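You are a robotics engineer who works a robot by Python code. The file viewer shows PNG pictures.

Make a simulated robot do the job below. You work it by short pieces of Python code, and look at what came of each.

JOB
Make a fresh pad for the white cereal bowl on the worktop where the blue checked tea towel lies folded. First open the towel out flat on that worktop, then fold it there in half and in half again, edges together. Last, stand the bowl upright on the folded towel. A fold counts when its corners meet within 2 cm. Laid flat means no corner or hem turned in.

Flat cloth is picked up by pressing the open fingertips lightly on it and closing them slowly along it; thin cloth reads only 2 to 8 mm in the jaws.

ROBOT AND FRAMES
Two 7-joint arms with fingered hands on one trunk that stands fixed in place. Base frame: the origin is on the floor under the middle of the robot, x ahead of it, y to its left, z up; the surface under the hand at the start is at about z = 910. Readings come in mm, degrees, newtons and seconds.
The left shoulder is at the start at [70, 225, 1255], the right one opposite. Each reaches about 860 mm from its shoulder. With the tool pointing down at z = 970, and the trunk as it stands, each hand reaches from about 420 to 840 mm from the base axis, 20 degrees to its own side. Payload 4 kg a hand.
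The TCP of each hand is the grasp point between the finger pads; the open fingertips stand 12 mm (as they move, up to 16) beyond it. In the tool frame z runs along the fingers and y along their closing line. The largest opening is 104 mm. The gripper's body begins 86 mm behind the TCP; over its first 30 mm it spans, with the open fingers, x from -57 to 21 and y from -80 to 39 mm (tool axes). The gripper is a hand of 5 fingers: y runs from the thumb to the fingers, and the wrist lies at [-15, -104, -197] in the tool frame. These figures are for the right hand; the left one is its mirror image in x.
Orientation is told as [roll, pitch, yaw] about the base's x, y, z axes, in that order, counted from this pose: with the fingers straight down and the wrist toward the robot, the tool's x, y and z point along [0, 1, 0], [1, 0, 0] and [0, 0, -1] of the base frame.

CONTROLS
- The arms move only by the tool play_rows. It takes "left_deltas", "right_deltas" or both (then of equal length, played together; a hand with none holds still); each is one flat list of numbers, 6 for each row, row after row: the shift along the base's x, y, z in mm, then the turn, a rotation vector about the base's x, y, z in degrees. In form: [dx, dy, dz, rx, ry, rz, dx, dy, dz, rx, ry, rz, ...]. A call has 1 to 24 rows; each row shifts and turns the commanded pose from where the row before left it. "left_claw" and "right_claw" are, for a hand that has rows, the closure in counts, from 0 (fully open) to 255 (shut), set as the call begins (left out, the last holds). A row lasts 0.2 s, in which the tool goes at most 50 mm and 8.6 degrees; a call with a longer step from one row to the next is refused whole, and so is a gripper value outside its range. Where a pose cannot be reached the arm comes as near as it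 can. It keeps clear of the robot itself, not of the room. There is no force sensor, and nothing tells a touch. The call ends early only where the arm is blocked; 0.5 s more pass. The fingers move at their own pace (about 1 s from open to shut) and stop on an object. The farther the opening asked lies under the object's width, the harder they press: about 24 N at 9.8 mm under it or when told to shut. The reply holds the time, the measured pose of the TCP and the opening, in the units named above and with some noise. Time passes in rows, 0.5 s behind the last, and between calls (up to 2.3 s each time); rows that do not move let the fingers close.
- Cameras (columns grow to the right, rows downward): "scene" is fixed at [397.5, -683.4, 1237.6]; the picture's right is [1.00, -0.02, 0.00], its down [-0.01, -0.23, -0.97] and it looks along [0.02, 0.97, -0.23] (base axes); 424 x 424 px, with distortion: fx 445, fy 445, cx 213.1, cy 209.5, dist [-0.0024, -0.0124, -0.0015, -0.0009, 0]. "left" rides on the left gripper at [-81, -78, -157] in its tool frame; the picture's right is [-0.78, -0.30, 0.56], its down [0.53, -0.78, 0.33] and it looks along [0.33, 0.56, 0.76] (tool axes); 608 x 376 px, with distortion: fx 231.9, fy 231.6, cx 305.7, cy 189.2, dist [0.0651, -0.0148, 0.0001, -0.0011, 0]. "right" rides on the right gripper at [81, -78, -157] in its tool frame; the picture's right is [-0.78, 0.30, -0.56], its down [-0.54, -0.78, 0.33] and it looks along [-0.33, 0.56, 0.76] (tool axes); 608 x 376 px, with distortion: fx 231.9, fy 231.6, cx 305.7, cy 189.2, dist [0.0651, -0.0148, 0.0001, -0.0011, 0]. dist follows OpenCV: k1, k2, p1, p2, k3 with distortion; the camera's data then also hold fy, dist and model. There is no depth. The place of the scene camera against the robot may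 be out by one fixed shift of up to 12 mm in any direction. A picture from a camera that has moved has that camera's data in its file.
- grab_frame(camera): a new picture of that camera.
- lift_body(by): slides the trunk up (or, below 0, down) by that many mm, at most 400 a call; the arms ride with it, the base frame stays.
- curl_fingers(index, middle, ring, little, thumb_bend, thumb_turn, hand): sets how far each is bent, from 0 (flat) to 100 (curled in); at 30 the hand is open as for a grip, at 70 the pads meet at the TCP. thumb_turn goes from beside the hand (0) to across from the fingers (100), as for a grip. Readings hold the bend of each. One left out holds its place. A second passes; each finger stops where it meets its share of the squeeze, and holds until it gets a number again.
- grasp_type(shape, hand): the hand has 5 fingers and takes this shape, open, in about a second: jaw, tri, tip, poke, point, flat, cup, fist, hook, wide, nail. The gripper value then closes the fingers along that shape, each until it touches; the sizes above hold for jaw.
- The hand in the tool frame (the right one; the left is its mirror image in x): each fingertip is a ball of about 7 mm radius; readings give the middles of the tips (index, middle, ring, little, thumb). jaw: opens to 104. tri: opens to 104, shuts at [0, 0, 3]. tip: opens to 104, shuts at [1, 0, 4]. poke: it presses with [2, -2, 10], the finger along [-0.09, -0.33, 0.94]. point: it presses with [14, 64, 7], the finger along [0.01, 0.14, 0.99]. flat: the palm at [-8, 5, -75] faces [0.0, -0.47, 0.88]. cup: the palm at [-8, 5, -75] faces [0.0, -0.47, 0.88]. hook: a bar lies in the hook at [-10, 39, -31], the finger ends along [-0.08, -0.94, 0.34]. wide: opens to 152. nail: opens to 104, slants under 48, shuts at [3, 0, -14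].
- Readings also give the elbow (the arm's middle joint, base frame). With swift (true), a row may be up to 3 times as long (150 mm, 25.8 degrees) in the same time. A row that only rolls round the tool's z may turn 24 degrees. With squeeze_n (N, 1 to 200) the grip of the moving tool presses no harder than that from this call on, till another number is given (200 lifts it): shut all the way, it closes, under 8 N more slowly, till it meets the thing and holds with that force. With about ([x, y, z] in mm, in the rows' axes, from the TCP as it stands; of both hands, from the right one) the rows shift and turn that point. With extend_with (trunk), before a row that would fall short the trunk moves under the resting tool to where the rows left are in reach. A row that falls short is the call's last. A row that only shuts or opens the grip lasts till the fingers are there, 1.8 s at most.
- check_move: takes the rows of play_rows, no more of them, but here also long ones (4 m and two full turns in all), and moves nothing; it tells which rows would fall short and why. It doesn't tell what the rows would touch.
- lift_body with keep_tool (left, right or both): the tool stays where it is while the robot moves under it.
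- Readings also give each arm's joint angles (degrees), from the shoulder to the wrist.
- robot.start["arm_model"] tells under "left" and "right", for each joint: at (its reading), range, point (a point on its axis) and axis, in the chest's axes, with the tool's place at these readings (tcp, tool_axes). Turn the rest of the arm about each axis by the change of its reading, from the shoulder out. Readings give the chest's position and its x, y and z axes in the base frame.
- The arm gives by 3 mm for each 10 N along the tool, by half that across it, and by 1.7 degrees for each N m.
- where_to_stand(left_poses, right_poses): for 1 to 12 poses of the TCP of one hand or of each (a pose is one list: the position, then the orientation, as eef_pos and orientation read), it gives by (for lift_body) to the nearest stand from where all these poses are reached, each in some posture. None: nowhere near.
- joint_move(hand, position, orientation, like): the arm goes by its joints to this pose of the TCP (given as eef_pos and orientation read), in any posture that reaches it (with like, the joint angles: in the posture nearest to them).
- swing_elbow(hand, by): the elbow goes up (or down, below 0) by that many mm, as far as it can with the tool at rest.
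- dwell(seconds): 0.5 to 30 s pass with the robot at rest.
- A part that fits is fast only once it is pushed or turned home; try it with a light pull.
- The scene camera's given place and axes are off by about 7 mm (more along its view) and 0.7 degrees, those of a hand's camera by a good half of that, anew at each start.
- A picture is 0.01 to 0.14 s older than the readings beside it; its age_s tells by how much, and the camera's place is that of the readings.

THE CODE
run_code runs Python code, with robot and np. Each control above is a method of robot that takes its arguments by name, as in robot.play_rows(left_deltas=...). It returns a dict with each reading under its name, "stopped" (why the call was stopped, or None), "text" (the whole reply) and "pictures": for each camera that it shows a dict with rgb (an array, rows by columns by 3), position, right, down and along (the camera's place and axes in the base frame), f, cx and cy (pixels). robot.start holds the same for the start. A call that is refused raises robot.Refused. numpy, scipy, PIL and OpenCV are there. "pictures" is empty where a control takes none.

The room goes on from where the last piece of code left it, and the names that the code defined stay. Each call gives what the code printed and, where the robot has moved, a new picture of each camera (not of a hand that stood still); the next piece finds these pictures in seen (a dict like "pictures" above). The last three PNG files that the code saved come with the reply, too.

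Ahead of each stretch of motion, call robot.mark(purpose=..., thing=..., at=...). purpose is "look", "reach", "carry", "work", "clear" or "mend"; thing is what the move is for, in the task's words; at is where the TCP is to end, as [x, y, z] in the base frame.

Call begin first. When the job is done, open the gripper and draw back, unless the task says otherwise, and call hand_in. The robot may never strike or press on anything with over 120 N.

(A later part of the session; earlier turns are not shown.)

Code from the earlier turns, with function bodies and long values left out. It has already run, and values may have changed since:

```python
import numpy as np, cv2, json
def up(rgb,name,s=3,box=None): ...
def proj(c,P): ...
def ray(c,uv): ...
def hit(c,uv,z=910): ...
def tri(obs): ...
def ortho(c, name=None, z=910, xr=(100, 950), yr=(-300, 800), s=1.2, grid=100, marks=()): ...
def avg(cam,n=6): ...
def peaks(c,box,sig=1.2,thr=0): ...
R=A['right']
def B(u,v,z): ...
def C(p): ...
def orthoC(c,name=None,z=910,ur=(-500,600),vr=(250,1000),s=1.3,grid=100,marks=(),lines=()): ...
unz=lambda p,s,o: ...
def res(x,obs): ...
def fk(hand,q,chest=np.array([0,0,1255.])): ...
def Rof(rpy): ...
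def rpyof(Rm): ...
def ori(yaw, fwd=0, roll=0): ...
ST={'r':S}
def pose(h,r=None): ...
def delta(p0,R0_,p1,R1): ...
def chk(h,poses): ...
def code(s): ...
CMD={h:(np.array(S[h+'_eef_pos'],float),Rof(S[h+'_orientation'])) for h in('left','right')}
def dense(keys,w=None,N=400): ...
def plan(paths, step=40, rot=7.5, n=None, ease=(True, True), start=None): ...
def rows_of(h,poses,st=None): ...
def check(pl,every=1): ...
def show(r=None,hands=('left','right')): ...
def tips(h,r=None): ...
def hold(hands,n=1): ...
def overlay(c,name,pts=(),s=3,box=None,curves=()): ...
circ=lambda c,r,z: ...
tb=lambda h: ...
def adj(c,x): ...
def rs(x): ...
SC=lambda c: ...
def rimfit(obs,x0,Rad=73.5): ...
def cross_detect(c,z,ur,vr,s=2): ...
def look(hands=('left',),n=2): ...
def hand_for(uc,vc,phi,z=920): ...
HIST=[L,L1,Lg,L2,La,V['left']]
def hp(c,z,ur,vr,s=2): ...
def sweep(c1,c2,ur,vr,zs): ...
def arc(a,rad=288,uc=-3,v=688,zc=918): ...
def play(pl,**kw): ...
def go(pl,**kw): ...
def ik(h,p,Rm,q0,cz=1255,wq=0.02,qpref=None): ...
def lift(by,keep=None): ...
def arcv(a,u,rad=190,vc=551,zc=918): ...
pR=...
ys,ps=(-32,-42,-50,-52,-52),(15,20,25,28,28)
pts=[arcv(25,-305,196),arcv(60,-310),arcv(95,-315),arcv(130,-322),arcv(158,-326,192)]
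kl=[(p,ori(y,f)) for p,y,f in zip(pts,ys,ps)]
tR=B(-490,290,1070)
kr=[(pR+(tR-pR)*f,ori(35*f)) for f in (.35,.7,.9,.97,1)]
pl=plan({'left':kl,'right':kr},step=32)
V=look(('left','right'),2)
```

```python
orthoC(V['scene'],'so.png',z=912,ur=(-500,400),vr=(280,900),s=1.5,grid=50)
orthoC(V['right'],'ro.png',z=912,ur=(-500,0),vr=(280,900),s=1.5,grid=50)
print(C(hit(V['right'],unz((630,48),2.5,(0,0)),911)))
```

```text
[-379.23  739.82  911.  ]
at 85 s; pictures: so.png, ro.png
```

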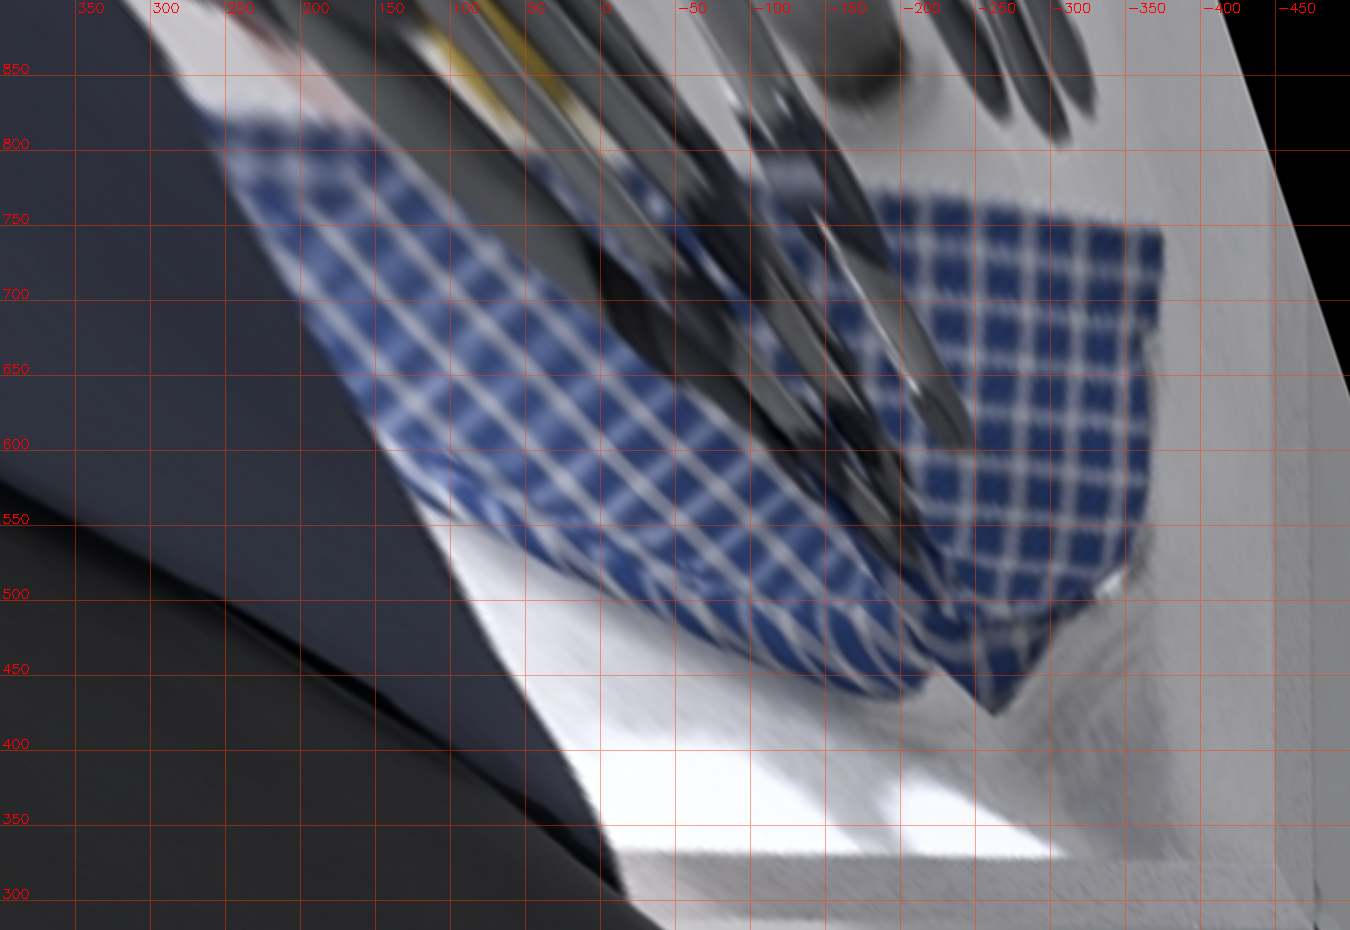

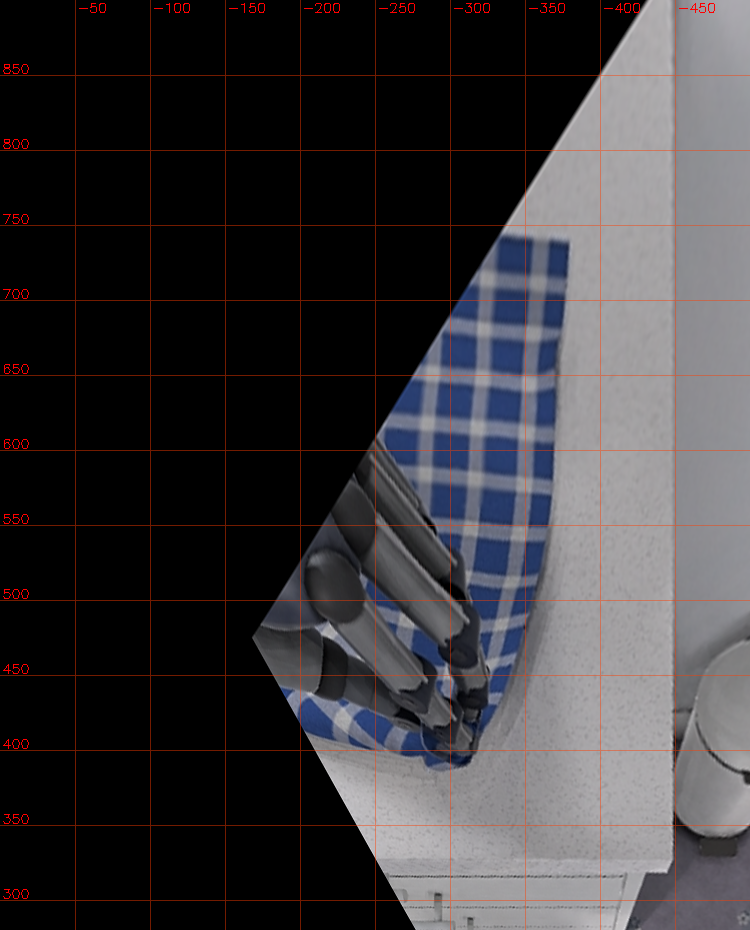

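```python
Rl=CMD['left'][1]
pl=plan({'left':[(B(-332,342,950),Rl)]},step=18);r=go(pl)
robot.mark(purpose='clear',thing='tea towel',at=[float(x) for x in B(-300,380,1030)])
r=play(hold(['left'],1),left_claw=160);show(hands=['left']);print(tips('left').round())
V=look(('left','right'),2)
up(V['scene']['rgb'],'s.png',5,(100,140,400,320));up(V['right']['rgb'],'r.png',4,(0,0,330,220));up(V['left']['rgb'],'l.png',2.5)
```

```text
t 88.0 stopped None chest [0.3, 0.6, 1109.4]
left uvz [-330.9  340.4  951.5] rpy [-0.1, -28.2, -51.6] err(uvz) [ 1.1 -1.6  1.5] open 40.0 bend [56.0, 55.0, 55.0, 55.0, 55.0, 100.0] 
   q [-53.7, 145.6, 41.2, 129.4, -11.6, -26.2, 125.5] elbow uvz [  69.  499. 1259.]
[[-354.  332.  960.]
 [-357.  348.  960.]
 [-358.  366.  962.]
 [-356.  381.  975.]
 [-309.  343.  936.]]
at 88 s; pictures: scene, left, s.png, r.png, l.png
```

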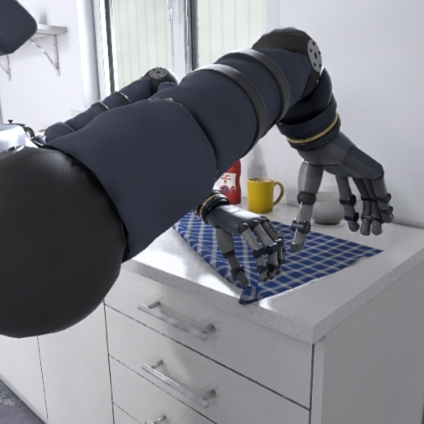

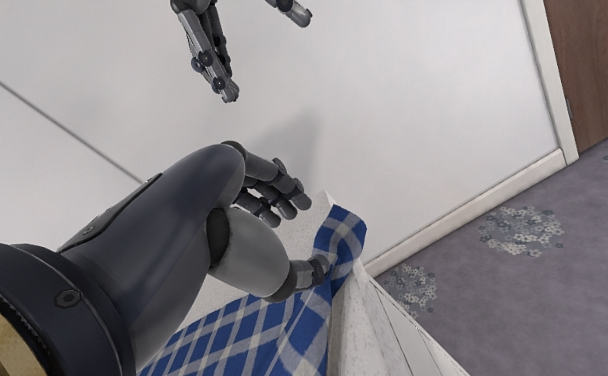

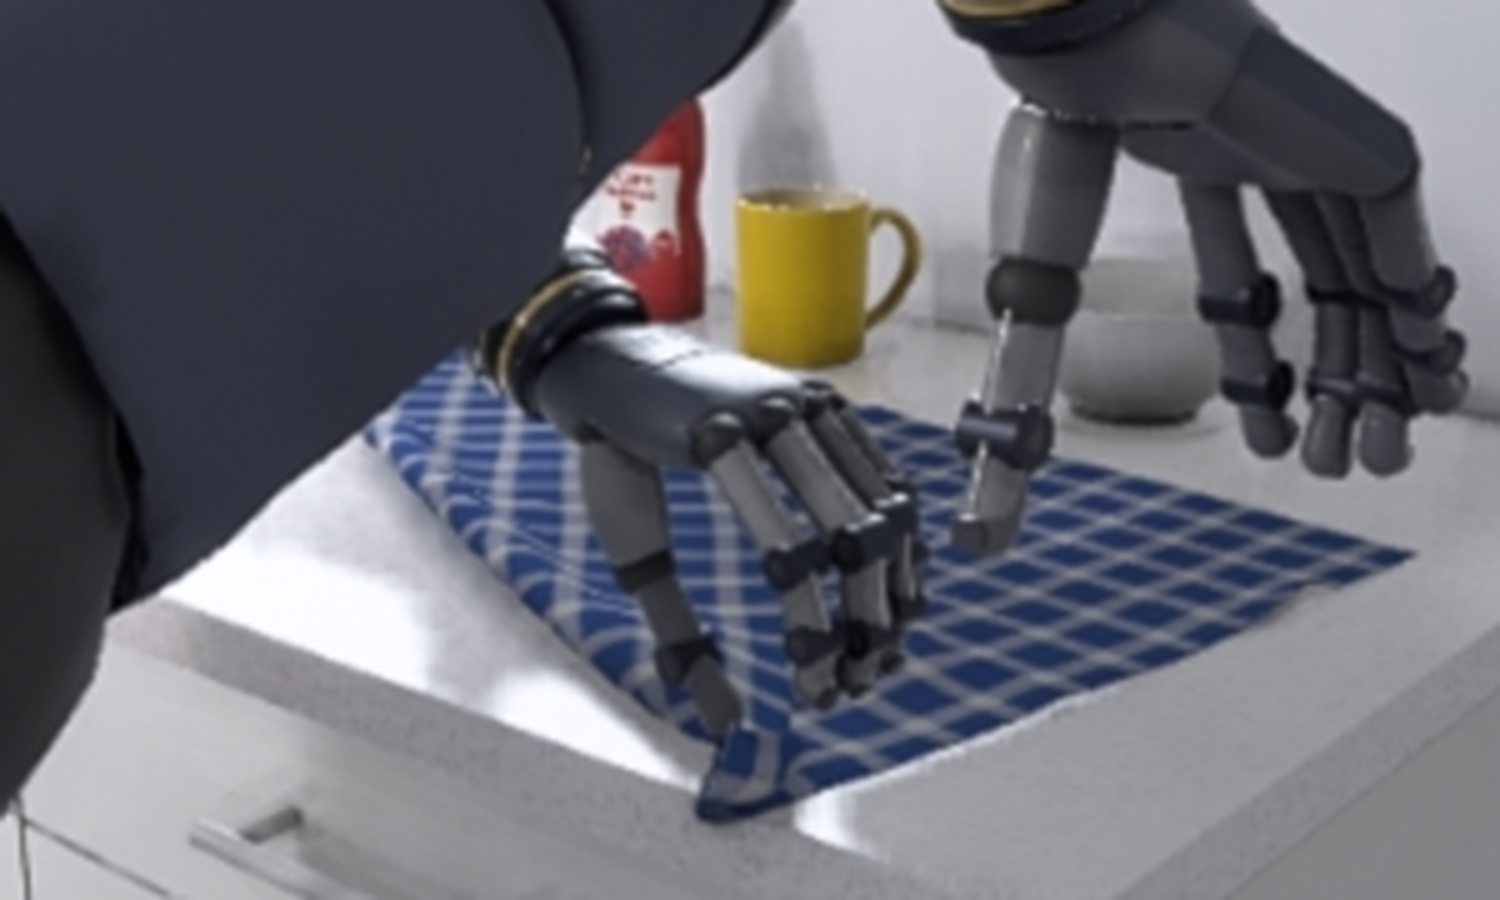

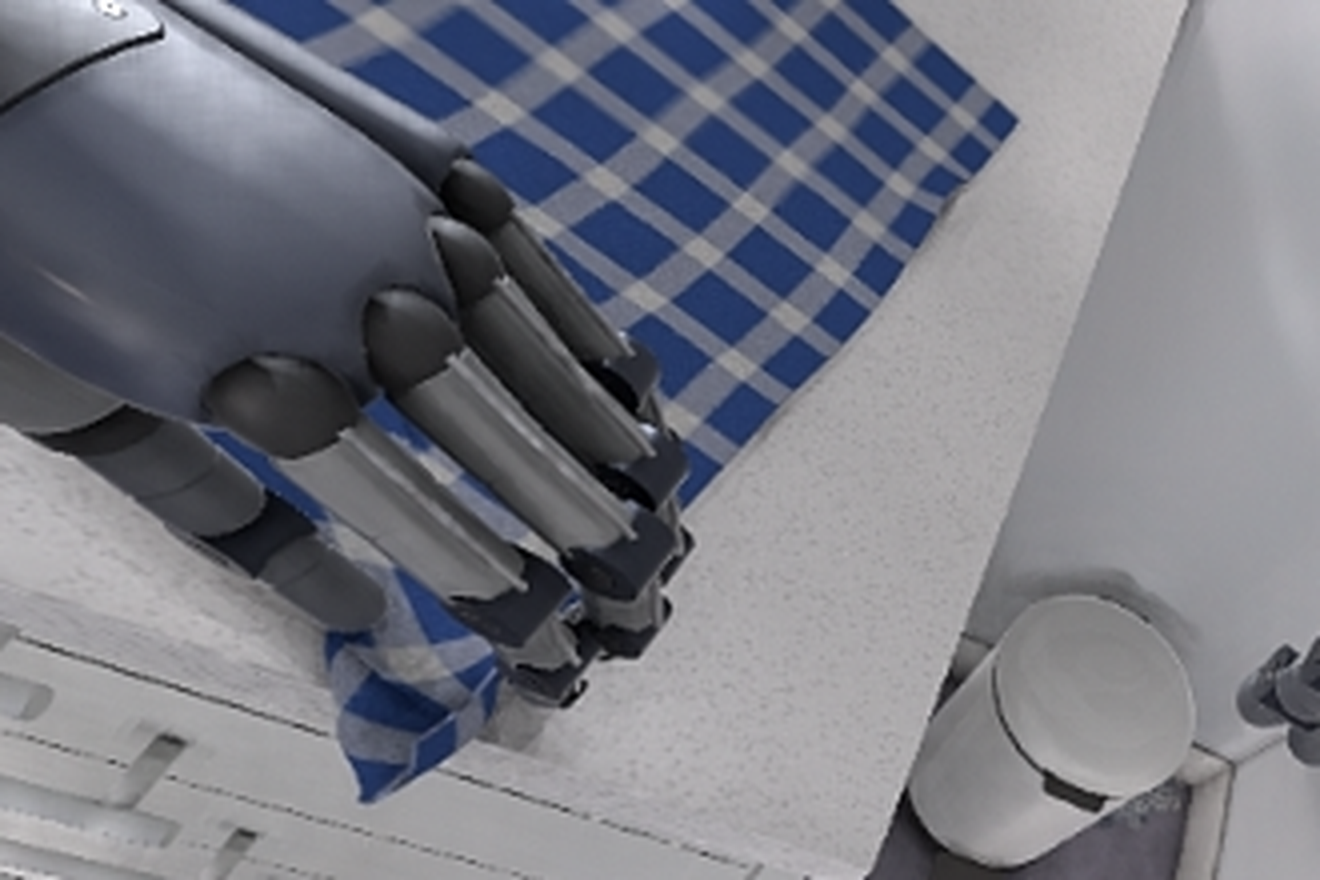

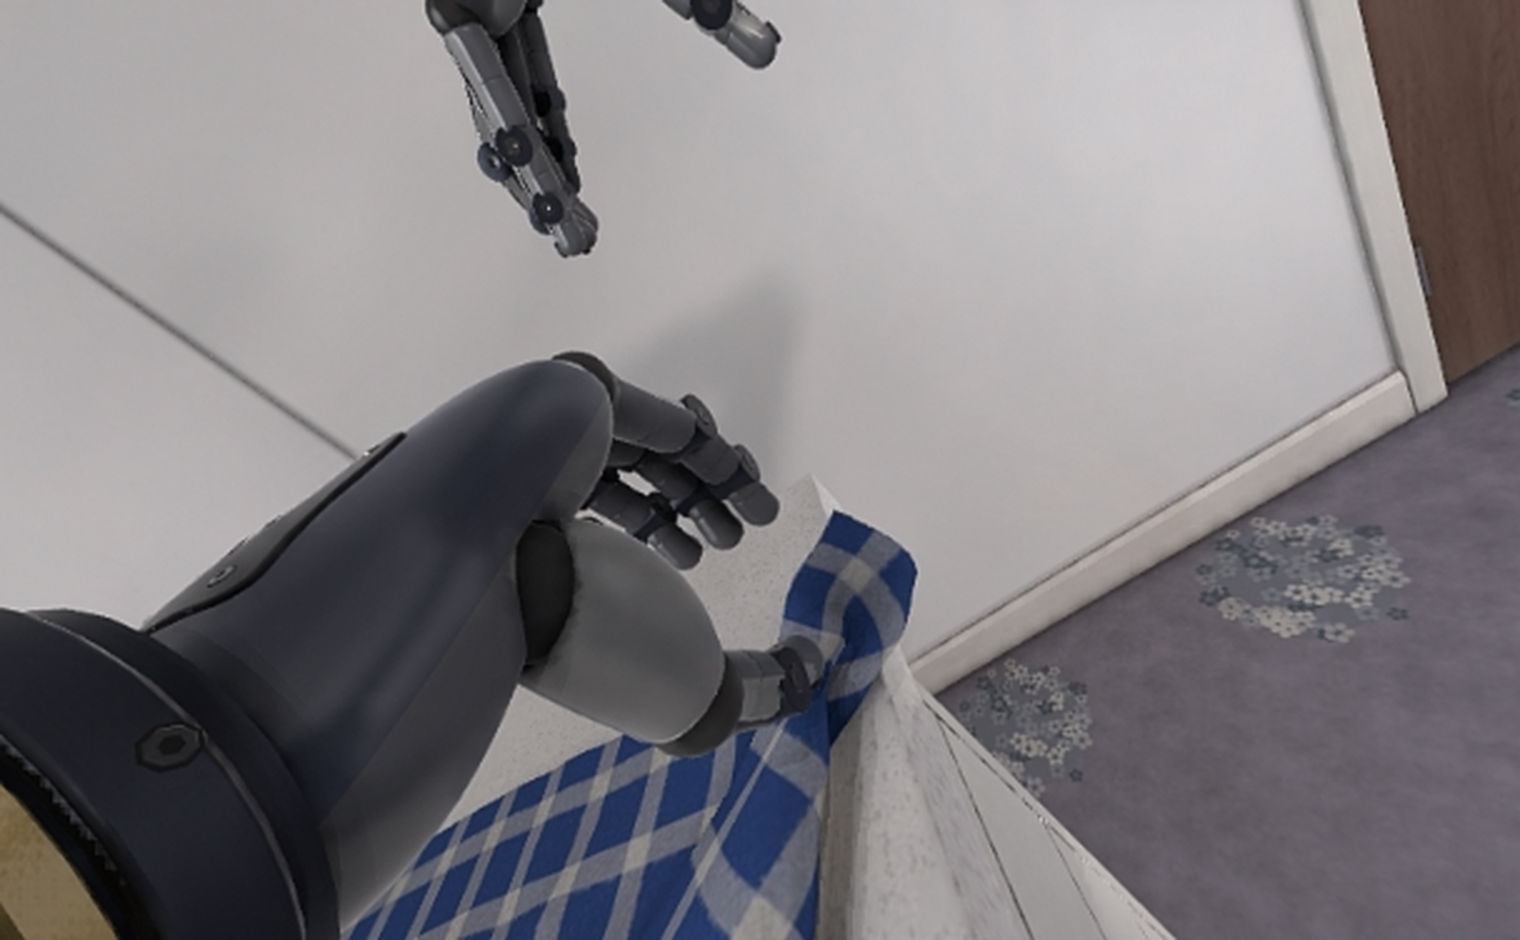

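```python
qn=[45,75,-62,120,30,-90,100]
for cz in (1255,1320,1380,1440):
    s=''
    for tgt,yw in [((150,750,922),45),((150,750,922),10),((290,350,930),45),((290,350,930),80),((290,350,930),10),((290,550,1100),45),((-350,770,922),0)]:
        best=None
        for q0 in (qn,[0,60,-60,130,60,-90,60],[-30,40,-40,130,90,-80,20],[20,100,-60,130,30,-60,90]):
            qq,e,m=ik('left',B(*tgt),ori(yw,0),q0,cz)
            if best is None or (e<1,m)>(best[1]<1,best[2]): best=(qq,e,m)
        s+='\n   %s %d e%.0f m%.0f %s'%(tgt,yw,best[1],best[2],best[0].round())
    print(cz,s)
```

```text
1255 
   (150, 750, 922) 45 e0 m49 [ 19.  96. -51.  95.  51. -39.  75.]
   (150, 750, 922) 10 e0 m51 [ 53.  96. -83.  86. 101. -24.  -5.]
   (290, 350, 930) 45 e0 m0 [   1.  117. -122.  144.  -61.  -72.  171.]
   (290, 350, 930) 80 e40 m0 [  59.  147. -142.  144.  -19.  -45.  138.]
   (290, 350, 930) 10 e0 m5 [-42. 114. -93. 133. -82. -83. 167.]
   (290, 550, 1100) 45 e0 m10 [ -39.   38.   91.  129.   60. -105.   17.]
   (-350, 770, 922) 0 e0 m16 [ 72.  15. -52.  18.  53. -46.  -0.]
1320 
   (150, 750, 922) 45 e0 m55 [ 11.  88. -46.  89.  42. -36.  79.]
   (150, 750, 922) 10 e0 m56 [ 34.  90. -73.  79. 108. -15. -12.]
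   (290, 350, 930) 45 e0 m3 [  -0.  102. -116.  136.  -52.  -77.  169.]
   (290, 350, 930) 80 e0 m0 [-64. -18.  48. 144.   9. -57.  47.]
   (290, 350, 930) 10 e0 m11 [ -10.  105. -110.  126.  -79.  -69.  161.]
   (290, 550, 1100) 45 e0 m14 [-48.  30.  82. 130.  57. -88.  17.]
   (-350, 770, 922) 0 e12 m5 [ 69.  10. -46.   7.  53. -36.  -8.]
1380 
   (150, 750, 922) 45 e0 m63 [  4.  78. -39.  81.  36. -35.  78.]
   (150, 750, 922) 10 e0 m53 [-13.  71. -10.  71.  88. -26. -14.]
   (290, 350, 930) 45 e0 m3 [  -3.   91. -111.  127.  -47.  -78.  169.]
   (290, 350, 930) 80 e0 m4 [-59. -19.  44. 134.   2. -50.  47.]
   (290, 350, 930) 10 e0 m13 [  -6.   95. -111.  118.  -74.  -67.  159.]
   (290, 550, 1100) 45 e0 m13 [-53.  26.  72. 128.  51. -75.  18.]
   (-350, 770, 922) 0 e30 m5 [ 64.  10. -48.   7.  55. -28.  -7.]
1440 
   (150, 750, 922) 45 e0 m69 [ 27.  73. -72.  71.  29. -27.  91.]
   (150, 750, 922) 10 e0 m57 [ -4.  60. -12.  59.  88. -27. -27.]
   (290, 350, 930) 45 e0 m7 [-59.  79. -46. 117. -46. -70. 162.]
   (290, 350, 930) 80 e0 m4 [-53. -19.  43. 123.  -2. -43.  46.]
   (290, 350, 930) 10 e0 m14 [-50.  85. -62. 108. -72. -63. 158.]
   (290, 550, 1100) 45 e0 m20 [  53.  127. -109.  123.    8.  -24.  107.]
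   (-350, 770, 922) 0 e53 m5 [ 59.   9. -52.   7.  57. -21.  -6.]
at 88 s; pictures: none, as the robot has not moved
```

```python
robot.mark(purpose='reach',thing='tea towel, upper layer at its far left corner',at=[float(x) for x in B(150,750,925)])
r=lift(300);show()
V=look(('left','right'),2);HIST.append(V['left'])
up(V['scene']['rgb'],'s.png',5,(100,150,400,330));orthoC(V['scene'],'so.png',z=912,ur=(-500,400),vr=(280,900),s=1.5,grid=50);orthoC(V['right'],'ro.png',z=912,ur=(-500,400),vr=(250,900),s=1.5,grid=50)
```

```text
t 92.1 stopped None chest [-0.4, 0.3, 1406.9]
left uvz [-330.9  341.  1249.7] rpy [-0.1, -28.2, -51.6] err(uvz) [ 1.1 -1.   2.2] open 40.1 bend [56.0, 56.0, 55.0, 55.0, 55.0, 100.0] 
   q [-53.5, 145.6, 41.1, 129.2, -11.7, -26.0, 125.8] elbow uvz [  70.  501. 1561.]
right uvz [-489.9  289.3 1367.7] rpy [0.0, 0.0, 35.0] err(uvz) [ 0.1 -0.7  0.2] open 103.1 bend [30.0, 30.0, 30.0, 30.0, 30.0, 97.0] 
   q [104.2, 47.1, -80.4, 102.0, -90.0, 72.9, -157.2] elbow uvz [-530. -108. 1470.]
at 92 s; pictures: scene, right, left, s.png, so.png, ro.png
```

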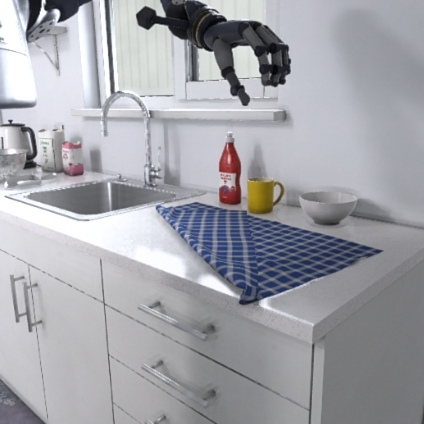

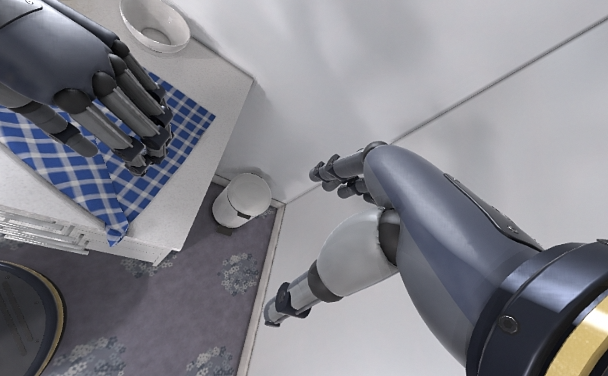

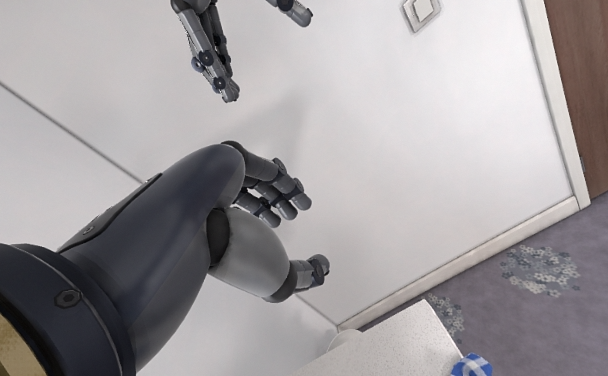

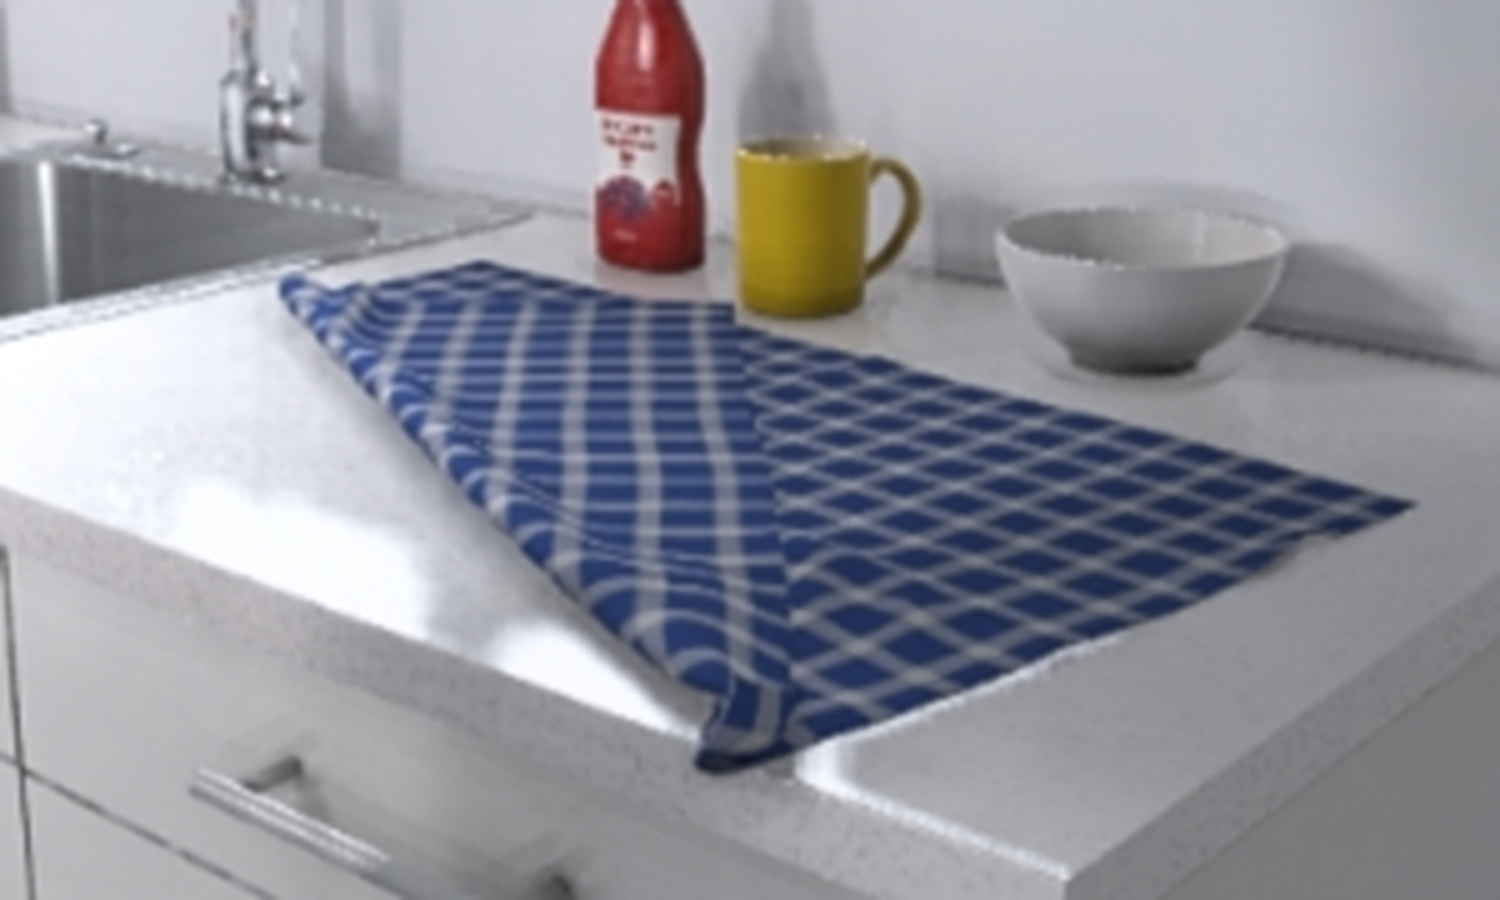

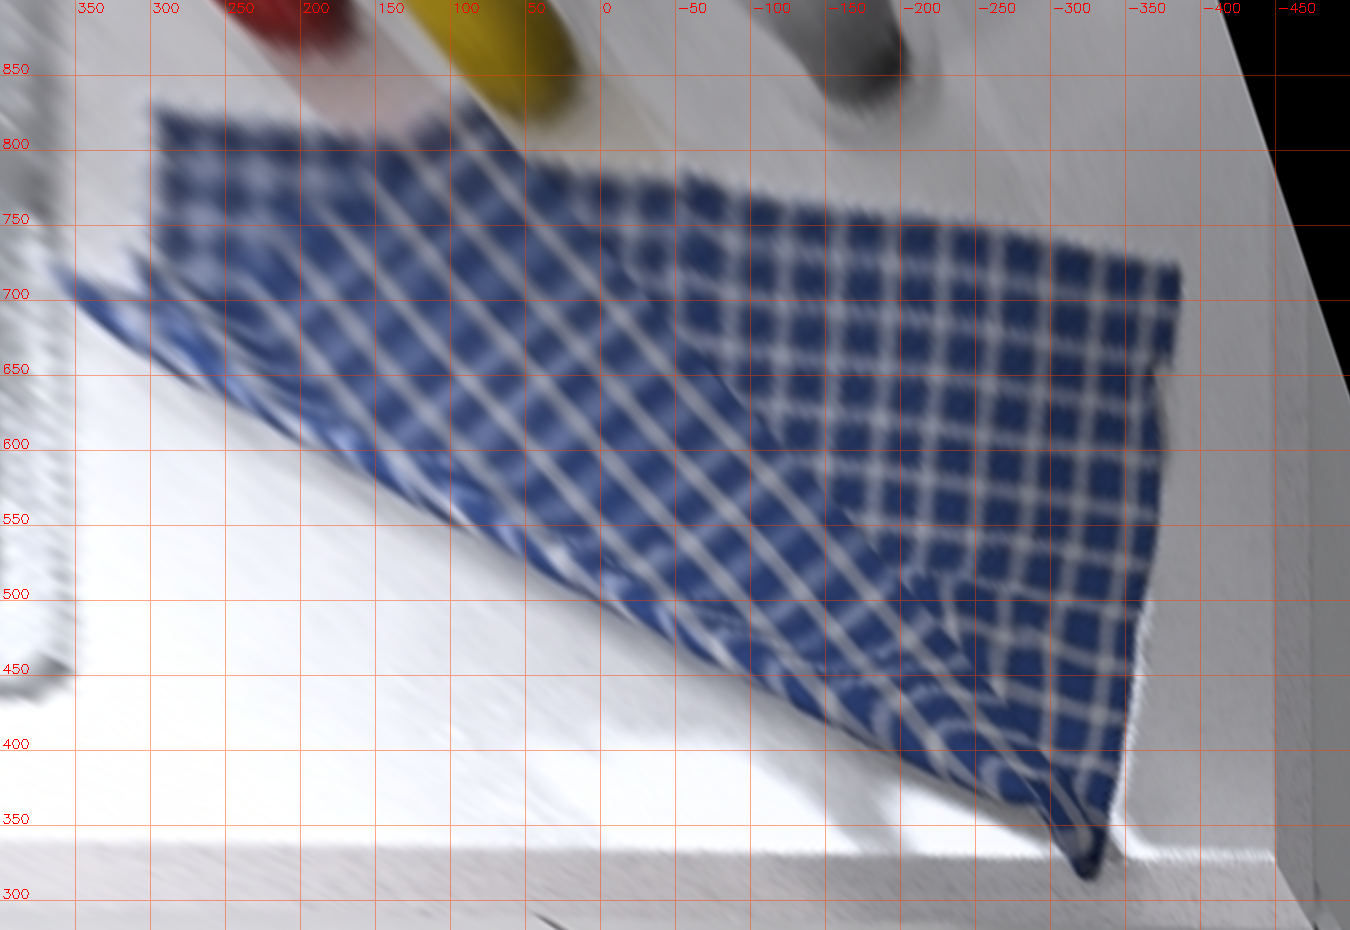

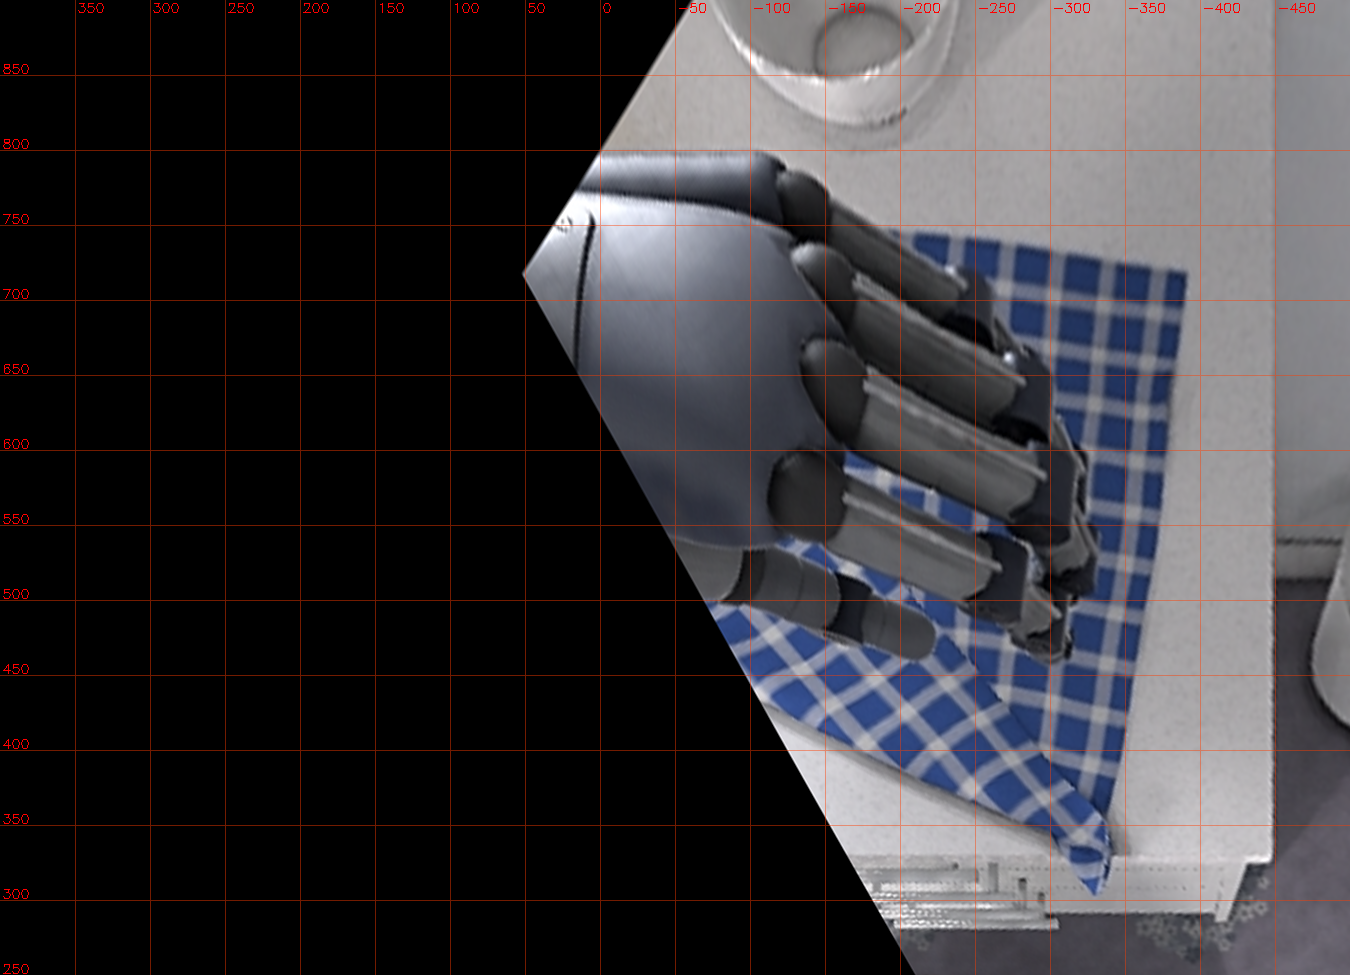

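```python
cz=ST['r']['chest position'][2];q=np.array(ST['r']['left_joint angles'])
pT=B(150,690,1090);RT=ori(45,0)
qT,e,m=ik('left',pT,RT,[35,85,-70,105,35,-50,90],cz);print(qT.round(),e,m)
for f in np.linspace(0,1,11):
    t,Rt,pts=fk('left',q+(qT-q)*f,np.array([0,0,cz]));print(C(t).round(),rpyof(Rt).round(),'elbow',C(pts[3]).round(),'wrist',C(pts[5]).round())
```

```text
[ 37. 104. -70. 110.  44. -42.  85.] 0.004072164051606783 33.88129886790614
[-332.  341. 1251.] [ -0. -28. -52.] elbow [  68.  498. 1561.] wrist [-150.  378. 1376.]
[-306.  446. 1259.] [  6. -27. -41.] elbow [ 110.  488. 1583.] wrist [-124.  427. 1388.]
[-259.  540. 1274.] [ 11. -27. -30.] elbow [ 153.  475. 1597.] wrist [ -89.  471. 1402.]
[-196.  619. 1288.] [ 13. -28. -18.] elbow [ 195.  462. 1602.] wrist [ -47.  508. 1413.]
[-123.  679. 1294.] [ 13. -28.  -5.] elbow [ 235.  448. 1598.] wrist [  -2.  538. 1417.]
[ -48.  718. 1287.] [ 11. -27.   7.] elbow [ 271.  435. 1586.] wrist [  44.  559. 1414.]
[  21.  739. 1266.] [  8. -25.  19.] elbow [ 302.  424. 1567.] wrist [  86.  573. 1401.]
[  78.  743. 1231.] [  5. -20.  29.] elbow [ 327.  416. 1543.] wrist [ 121.  581. 1380.]
[ 119.  734. 1187.] [  3. -15.  37.] elbow [ 346.  412. 1516.] wrist [ 146.  585. 1352.]
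[ 142.  715. 1138.] [ 1. -8. 42.] elbow [ 357.  413. 1487.] wrist [ 161.  586. 1320.]
[ 150.  690. 1090.] [ 0. -0. 45.] elbow [ 361.  417. 1459.] wrist [ 165.  586. 1287.]
at 92 s; pictures: none, as the robot has not moved
```

```python
r=robot.joint_move(hand='left',position=[float(x) for x in pT],orientation=[float(x) for x in rpyof(RT)],like=[float(x) for x in qT]);ST['r']=r;CMD['left']=(pT,RT)
show(hands=['left'])
V=look(('left',),3);HIST.append(V['left'])
up(V['left']['rgb'],'l.png',2.5);orthoC(V['left'],'lo.png',z=913,ur=(-150,400),vr=(520,950),s=2.5,grid=50)
```

```text
t 95.8 stopped None chest [-0.7, 0.5, 1406.5]
left uvz [ 149.7  690.5 1090. ] rpy [0.1, 0.2, 45.2] err(uvz) [-0.3  0.5  0. ] open 40.1 bend [56.0, 56.0, 55.0, 55.0, 55.0, 100.0] 
   q [34.8, 104.0, -68.0, 110.2, 44.2, -42.1, 85.3] elbow uvz [ 361.  419. 1461.]
at 96 s; pictures: scene, left, l.png, lo.png
```

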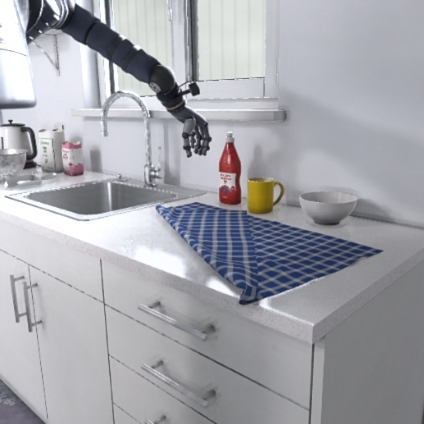

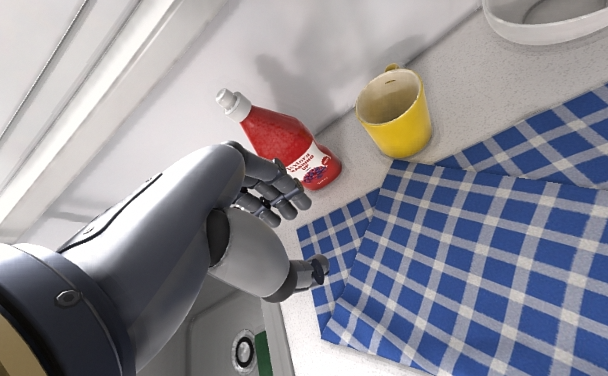

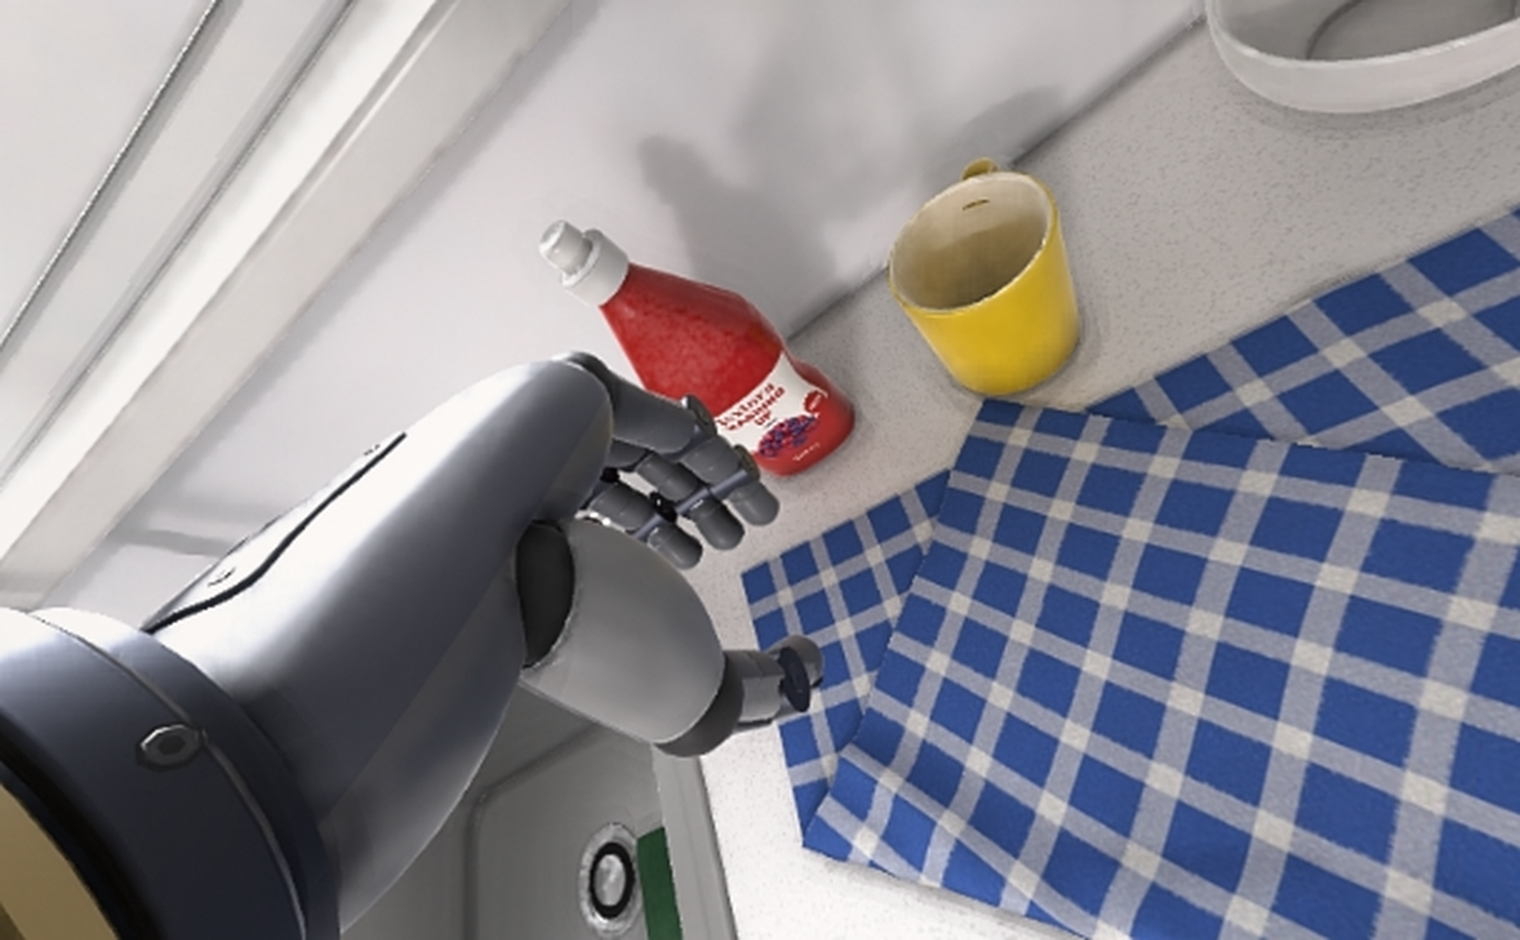

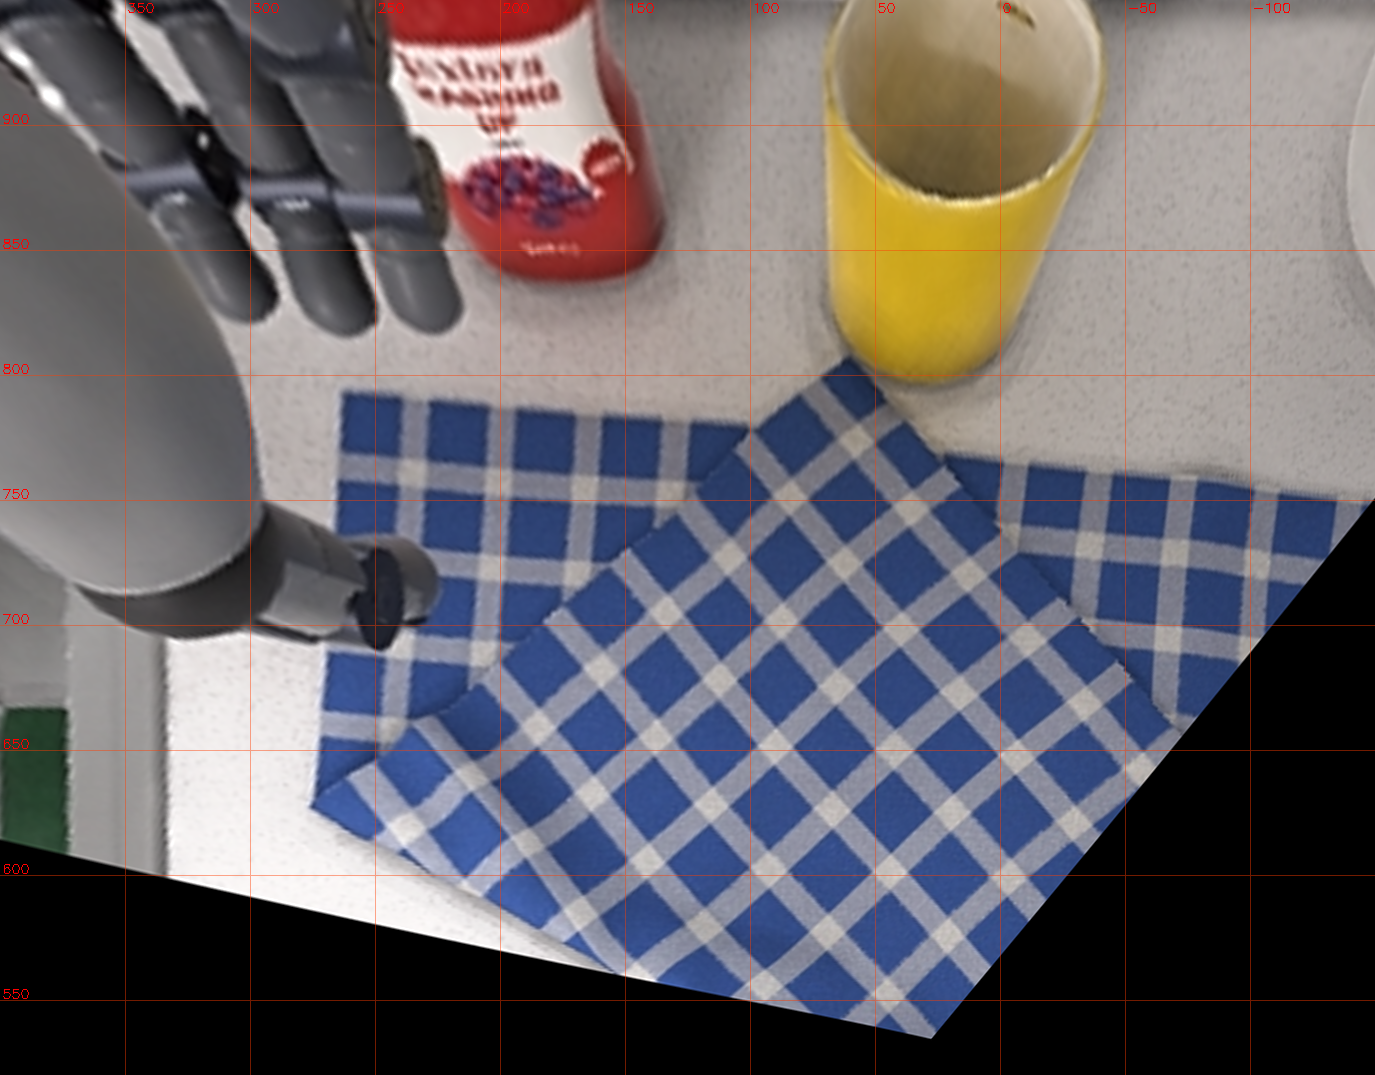

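```python
yB=45+48
r=robot.curl_fingers(index=48,middle=48,ring=48,little=48,thumb_bend=68,thumb_turn=100,hand='left');ST['r']=r
RB=ori(yB,-3,2)
pl=plan({'left':[(B(95,735,1010),ori(80,-2,1)),(B(76,760,945),RB)]},step=30);r=go(pl)
show(hands=['left']);print(tips('left').round(1),r['left_fingertips'])
V=look(('left',),2);HIST.append(V['left'])
overlay(V['left'],'l.png',tb('left'),6,(230,130,480,320));orthoC(V['left'],'lo.png',z=913,ur=(-50,250),vr=(650,900),s=4,grid=50,marks=tips('left'))
```

```text
t 99.1 stopped None chest [0.8, 0.3, 1408.0]
left uvz [ 73.5 759.5 944.4] rpy [2.2, 3.2, 93.2] err(uvz) [-2.5 -0.5 -0.6] open 31.1 bend [49.0, 48.0, 48.0, 48.0, 68.0, 100.0] 
   q [41.8, 59.1, -63.0, 66.1, 40.4, -76.3, 108.2] elbow uvz [ 212.  495. 1276.]
[[ 95.1 786.8 939.7]
 [107.3 774.8 938.4]
 [118.4 762.5 943.3]
 [129.3 754.8 955.9]
 [ 65.9 752.  942.1]] [[-6.0, 34.5, 2.6], [11.0, 35.7, 4.4], [27.7, 35.5, 0.2], [41.2, 37.8, -12.1], [0.4, -10.5, 2.9]]
at 99 s; pictures: scene, left, l.png, lo.png
```

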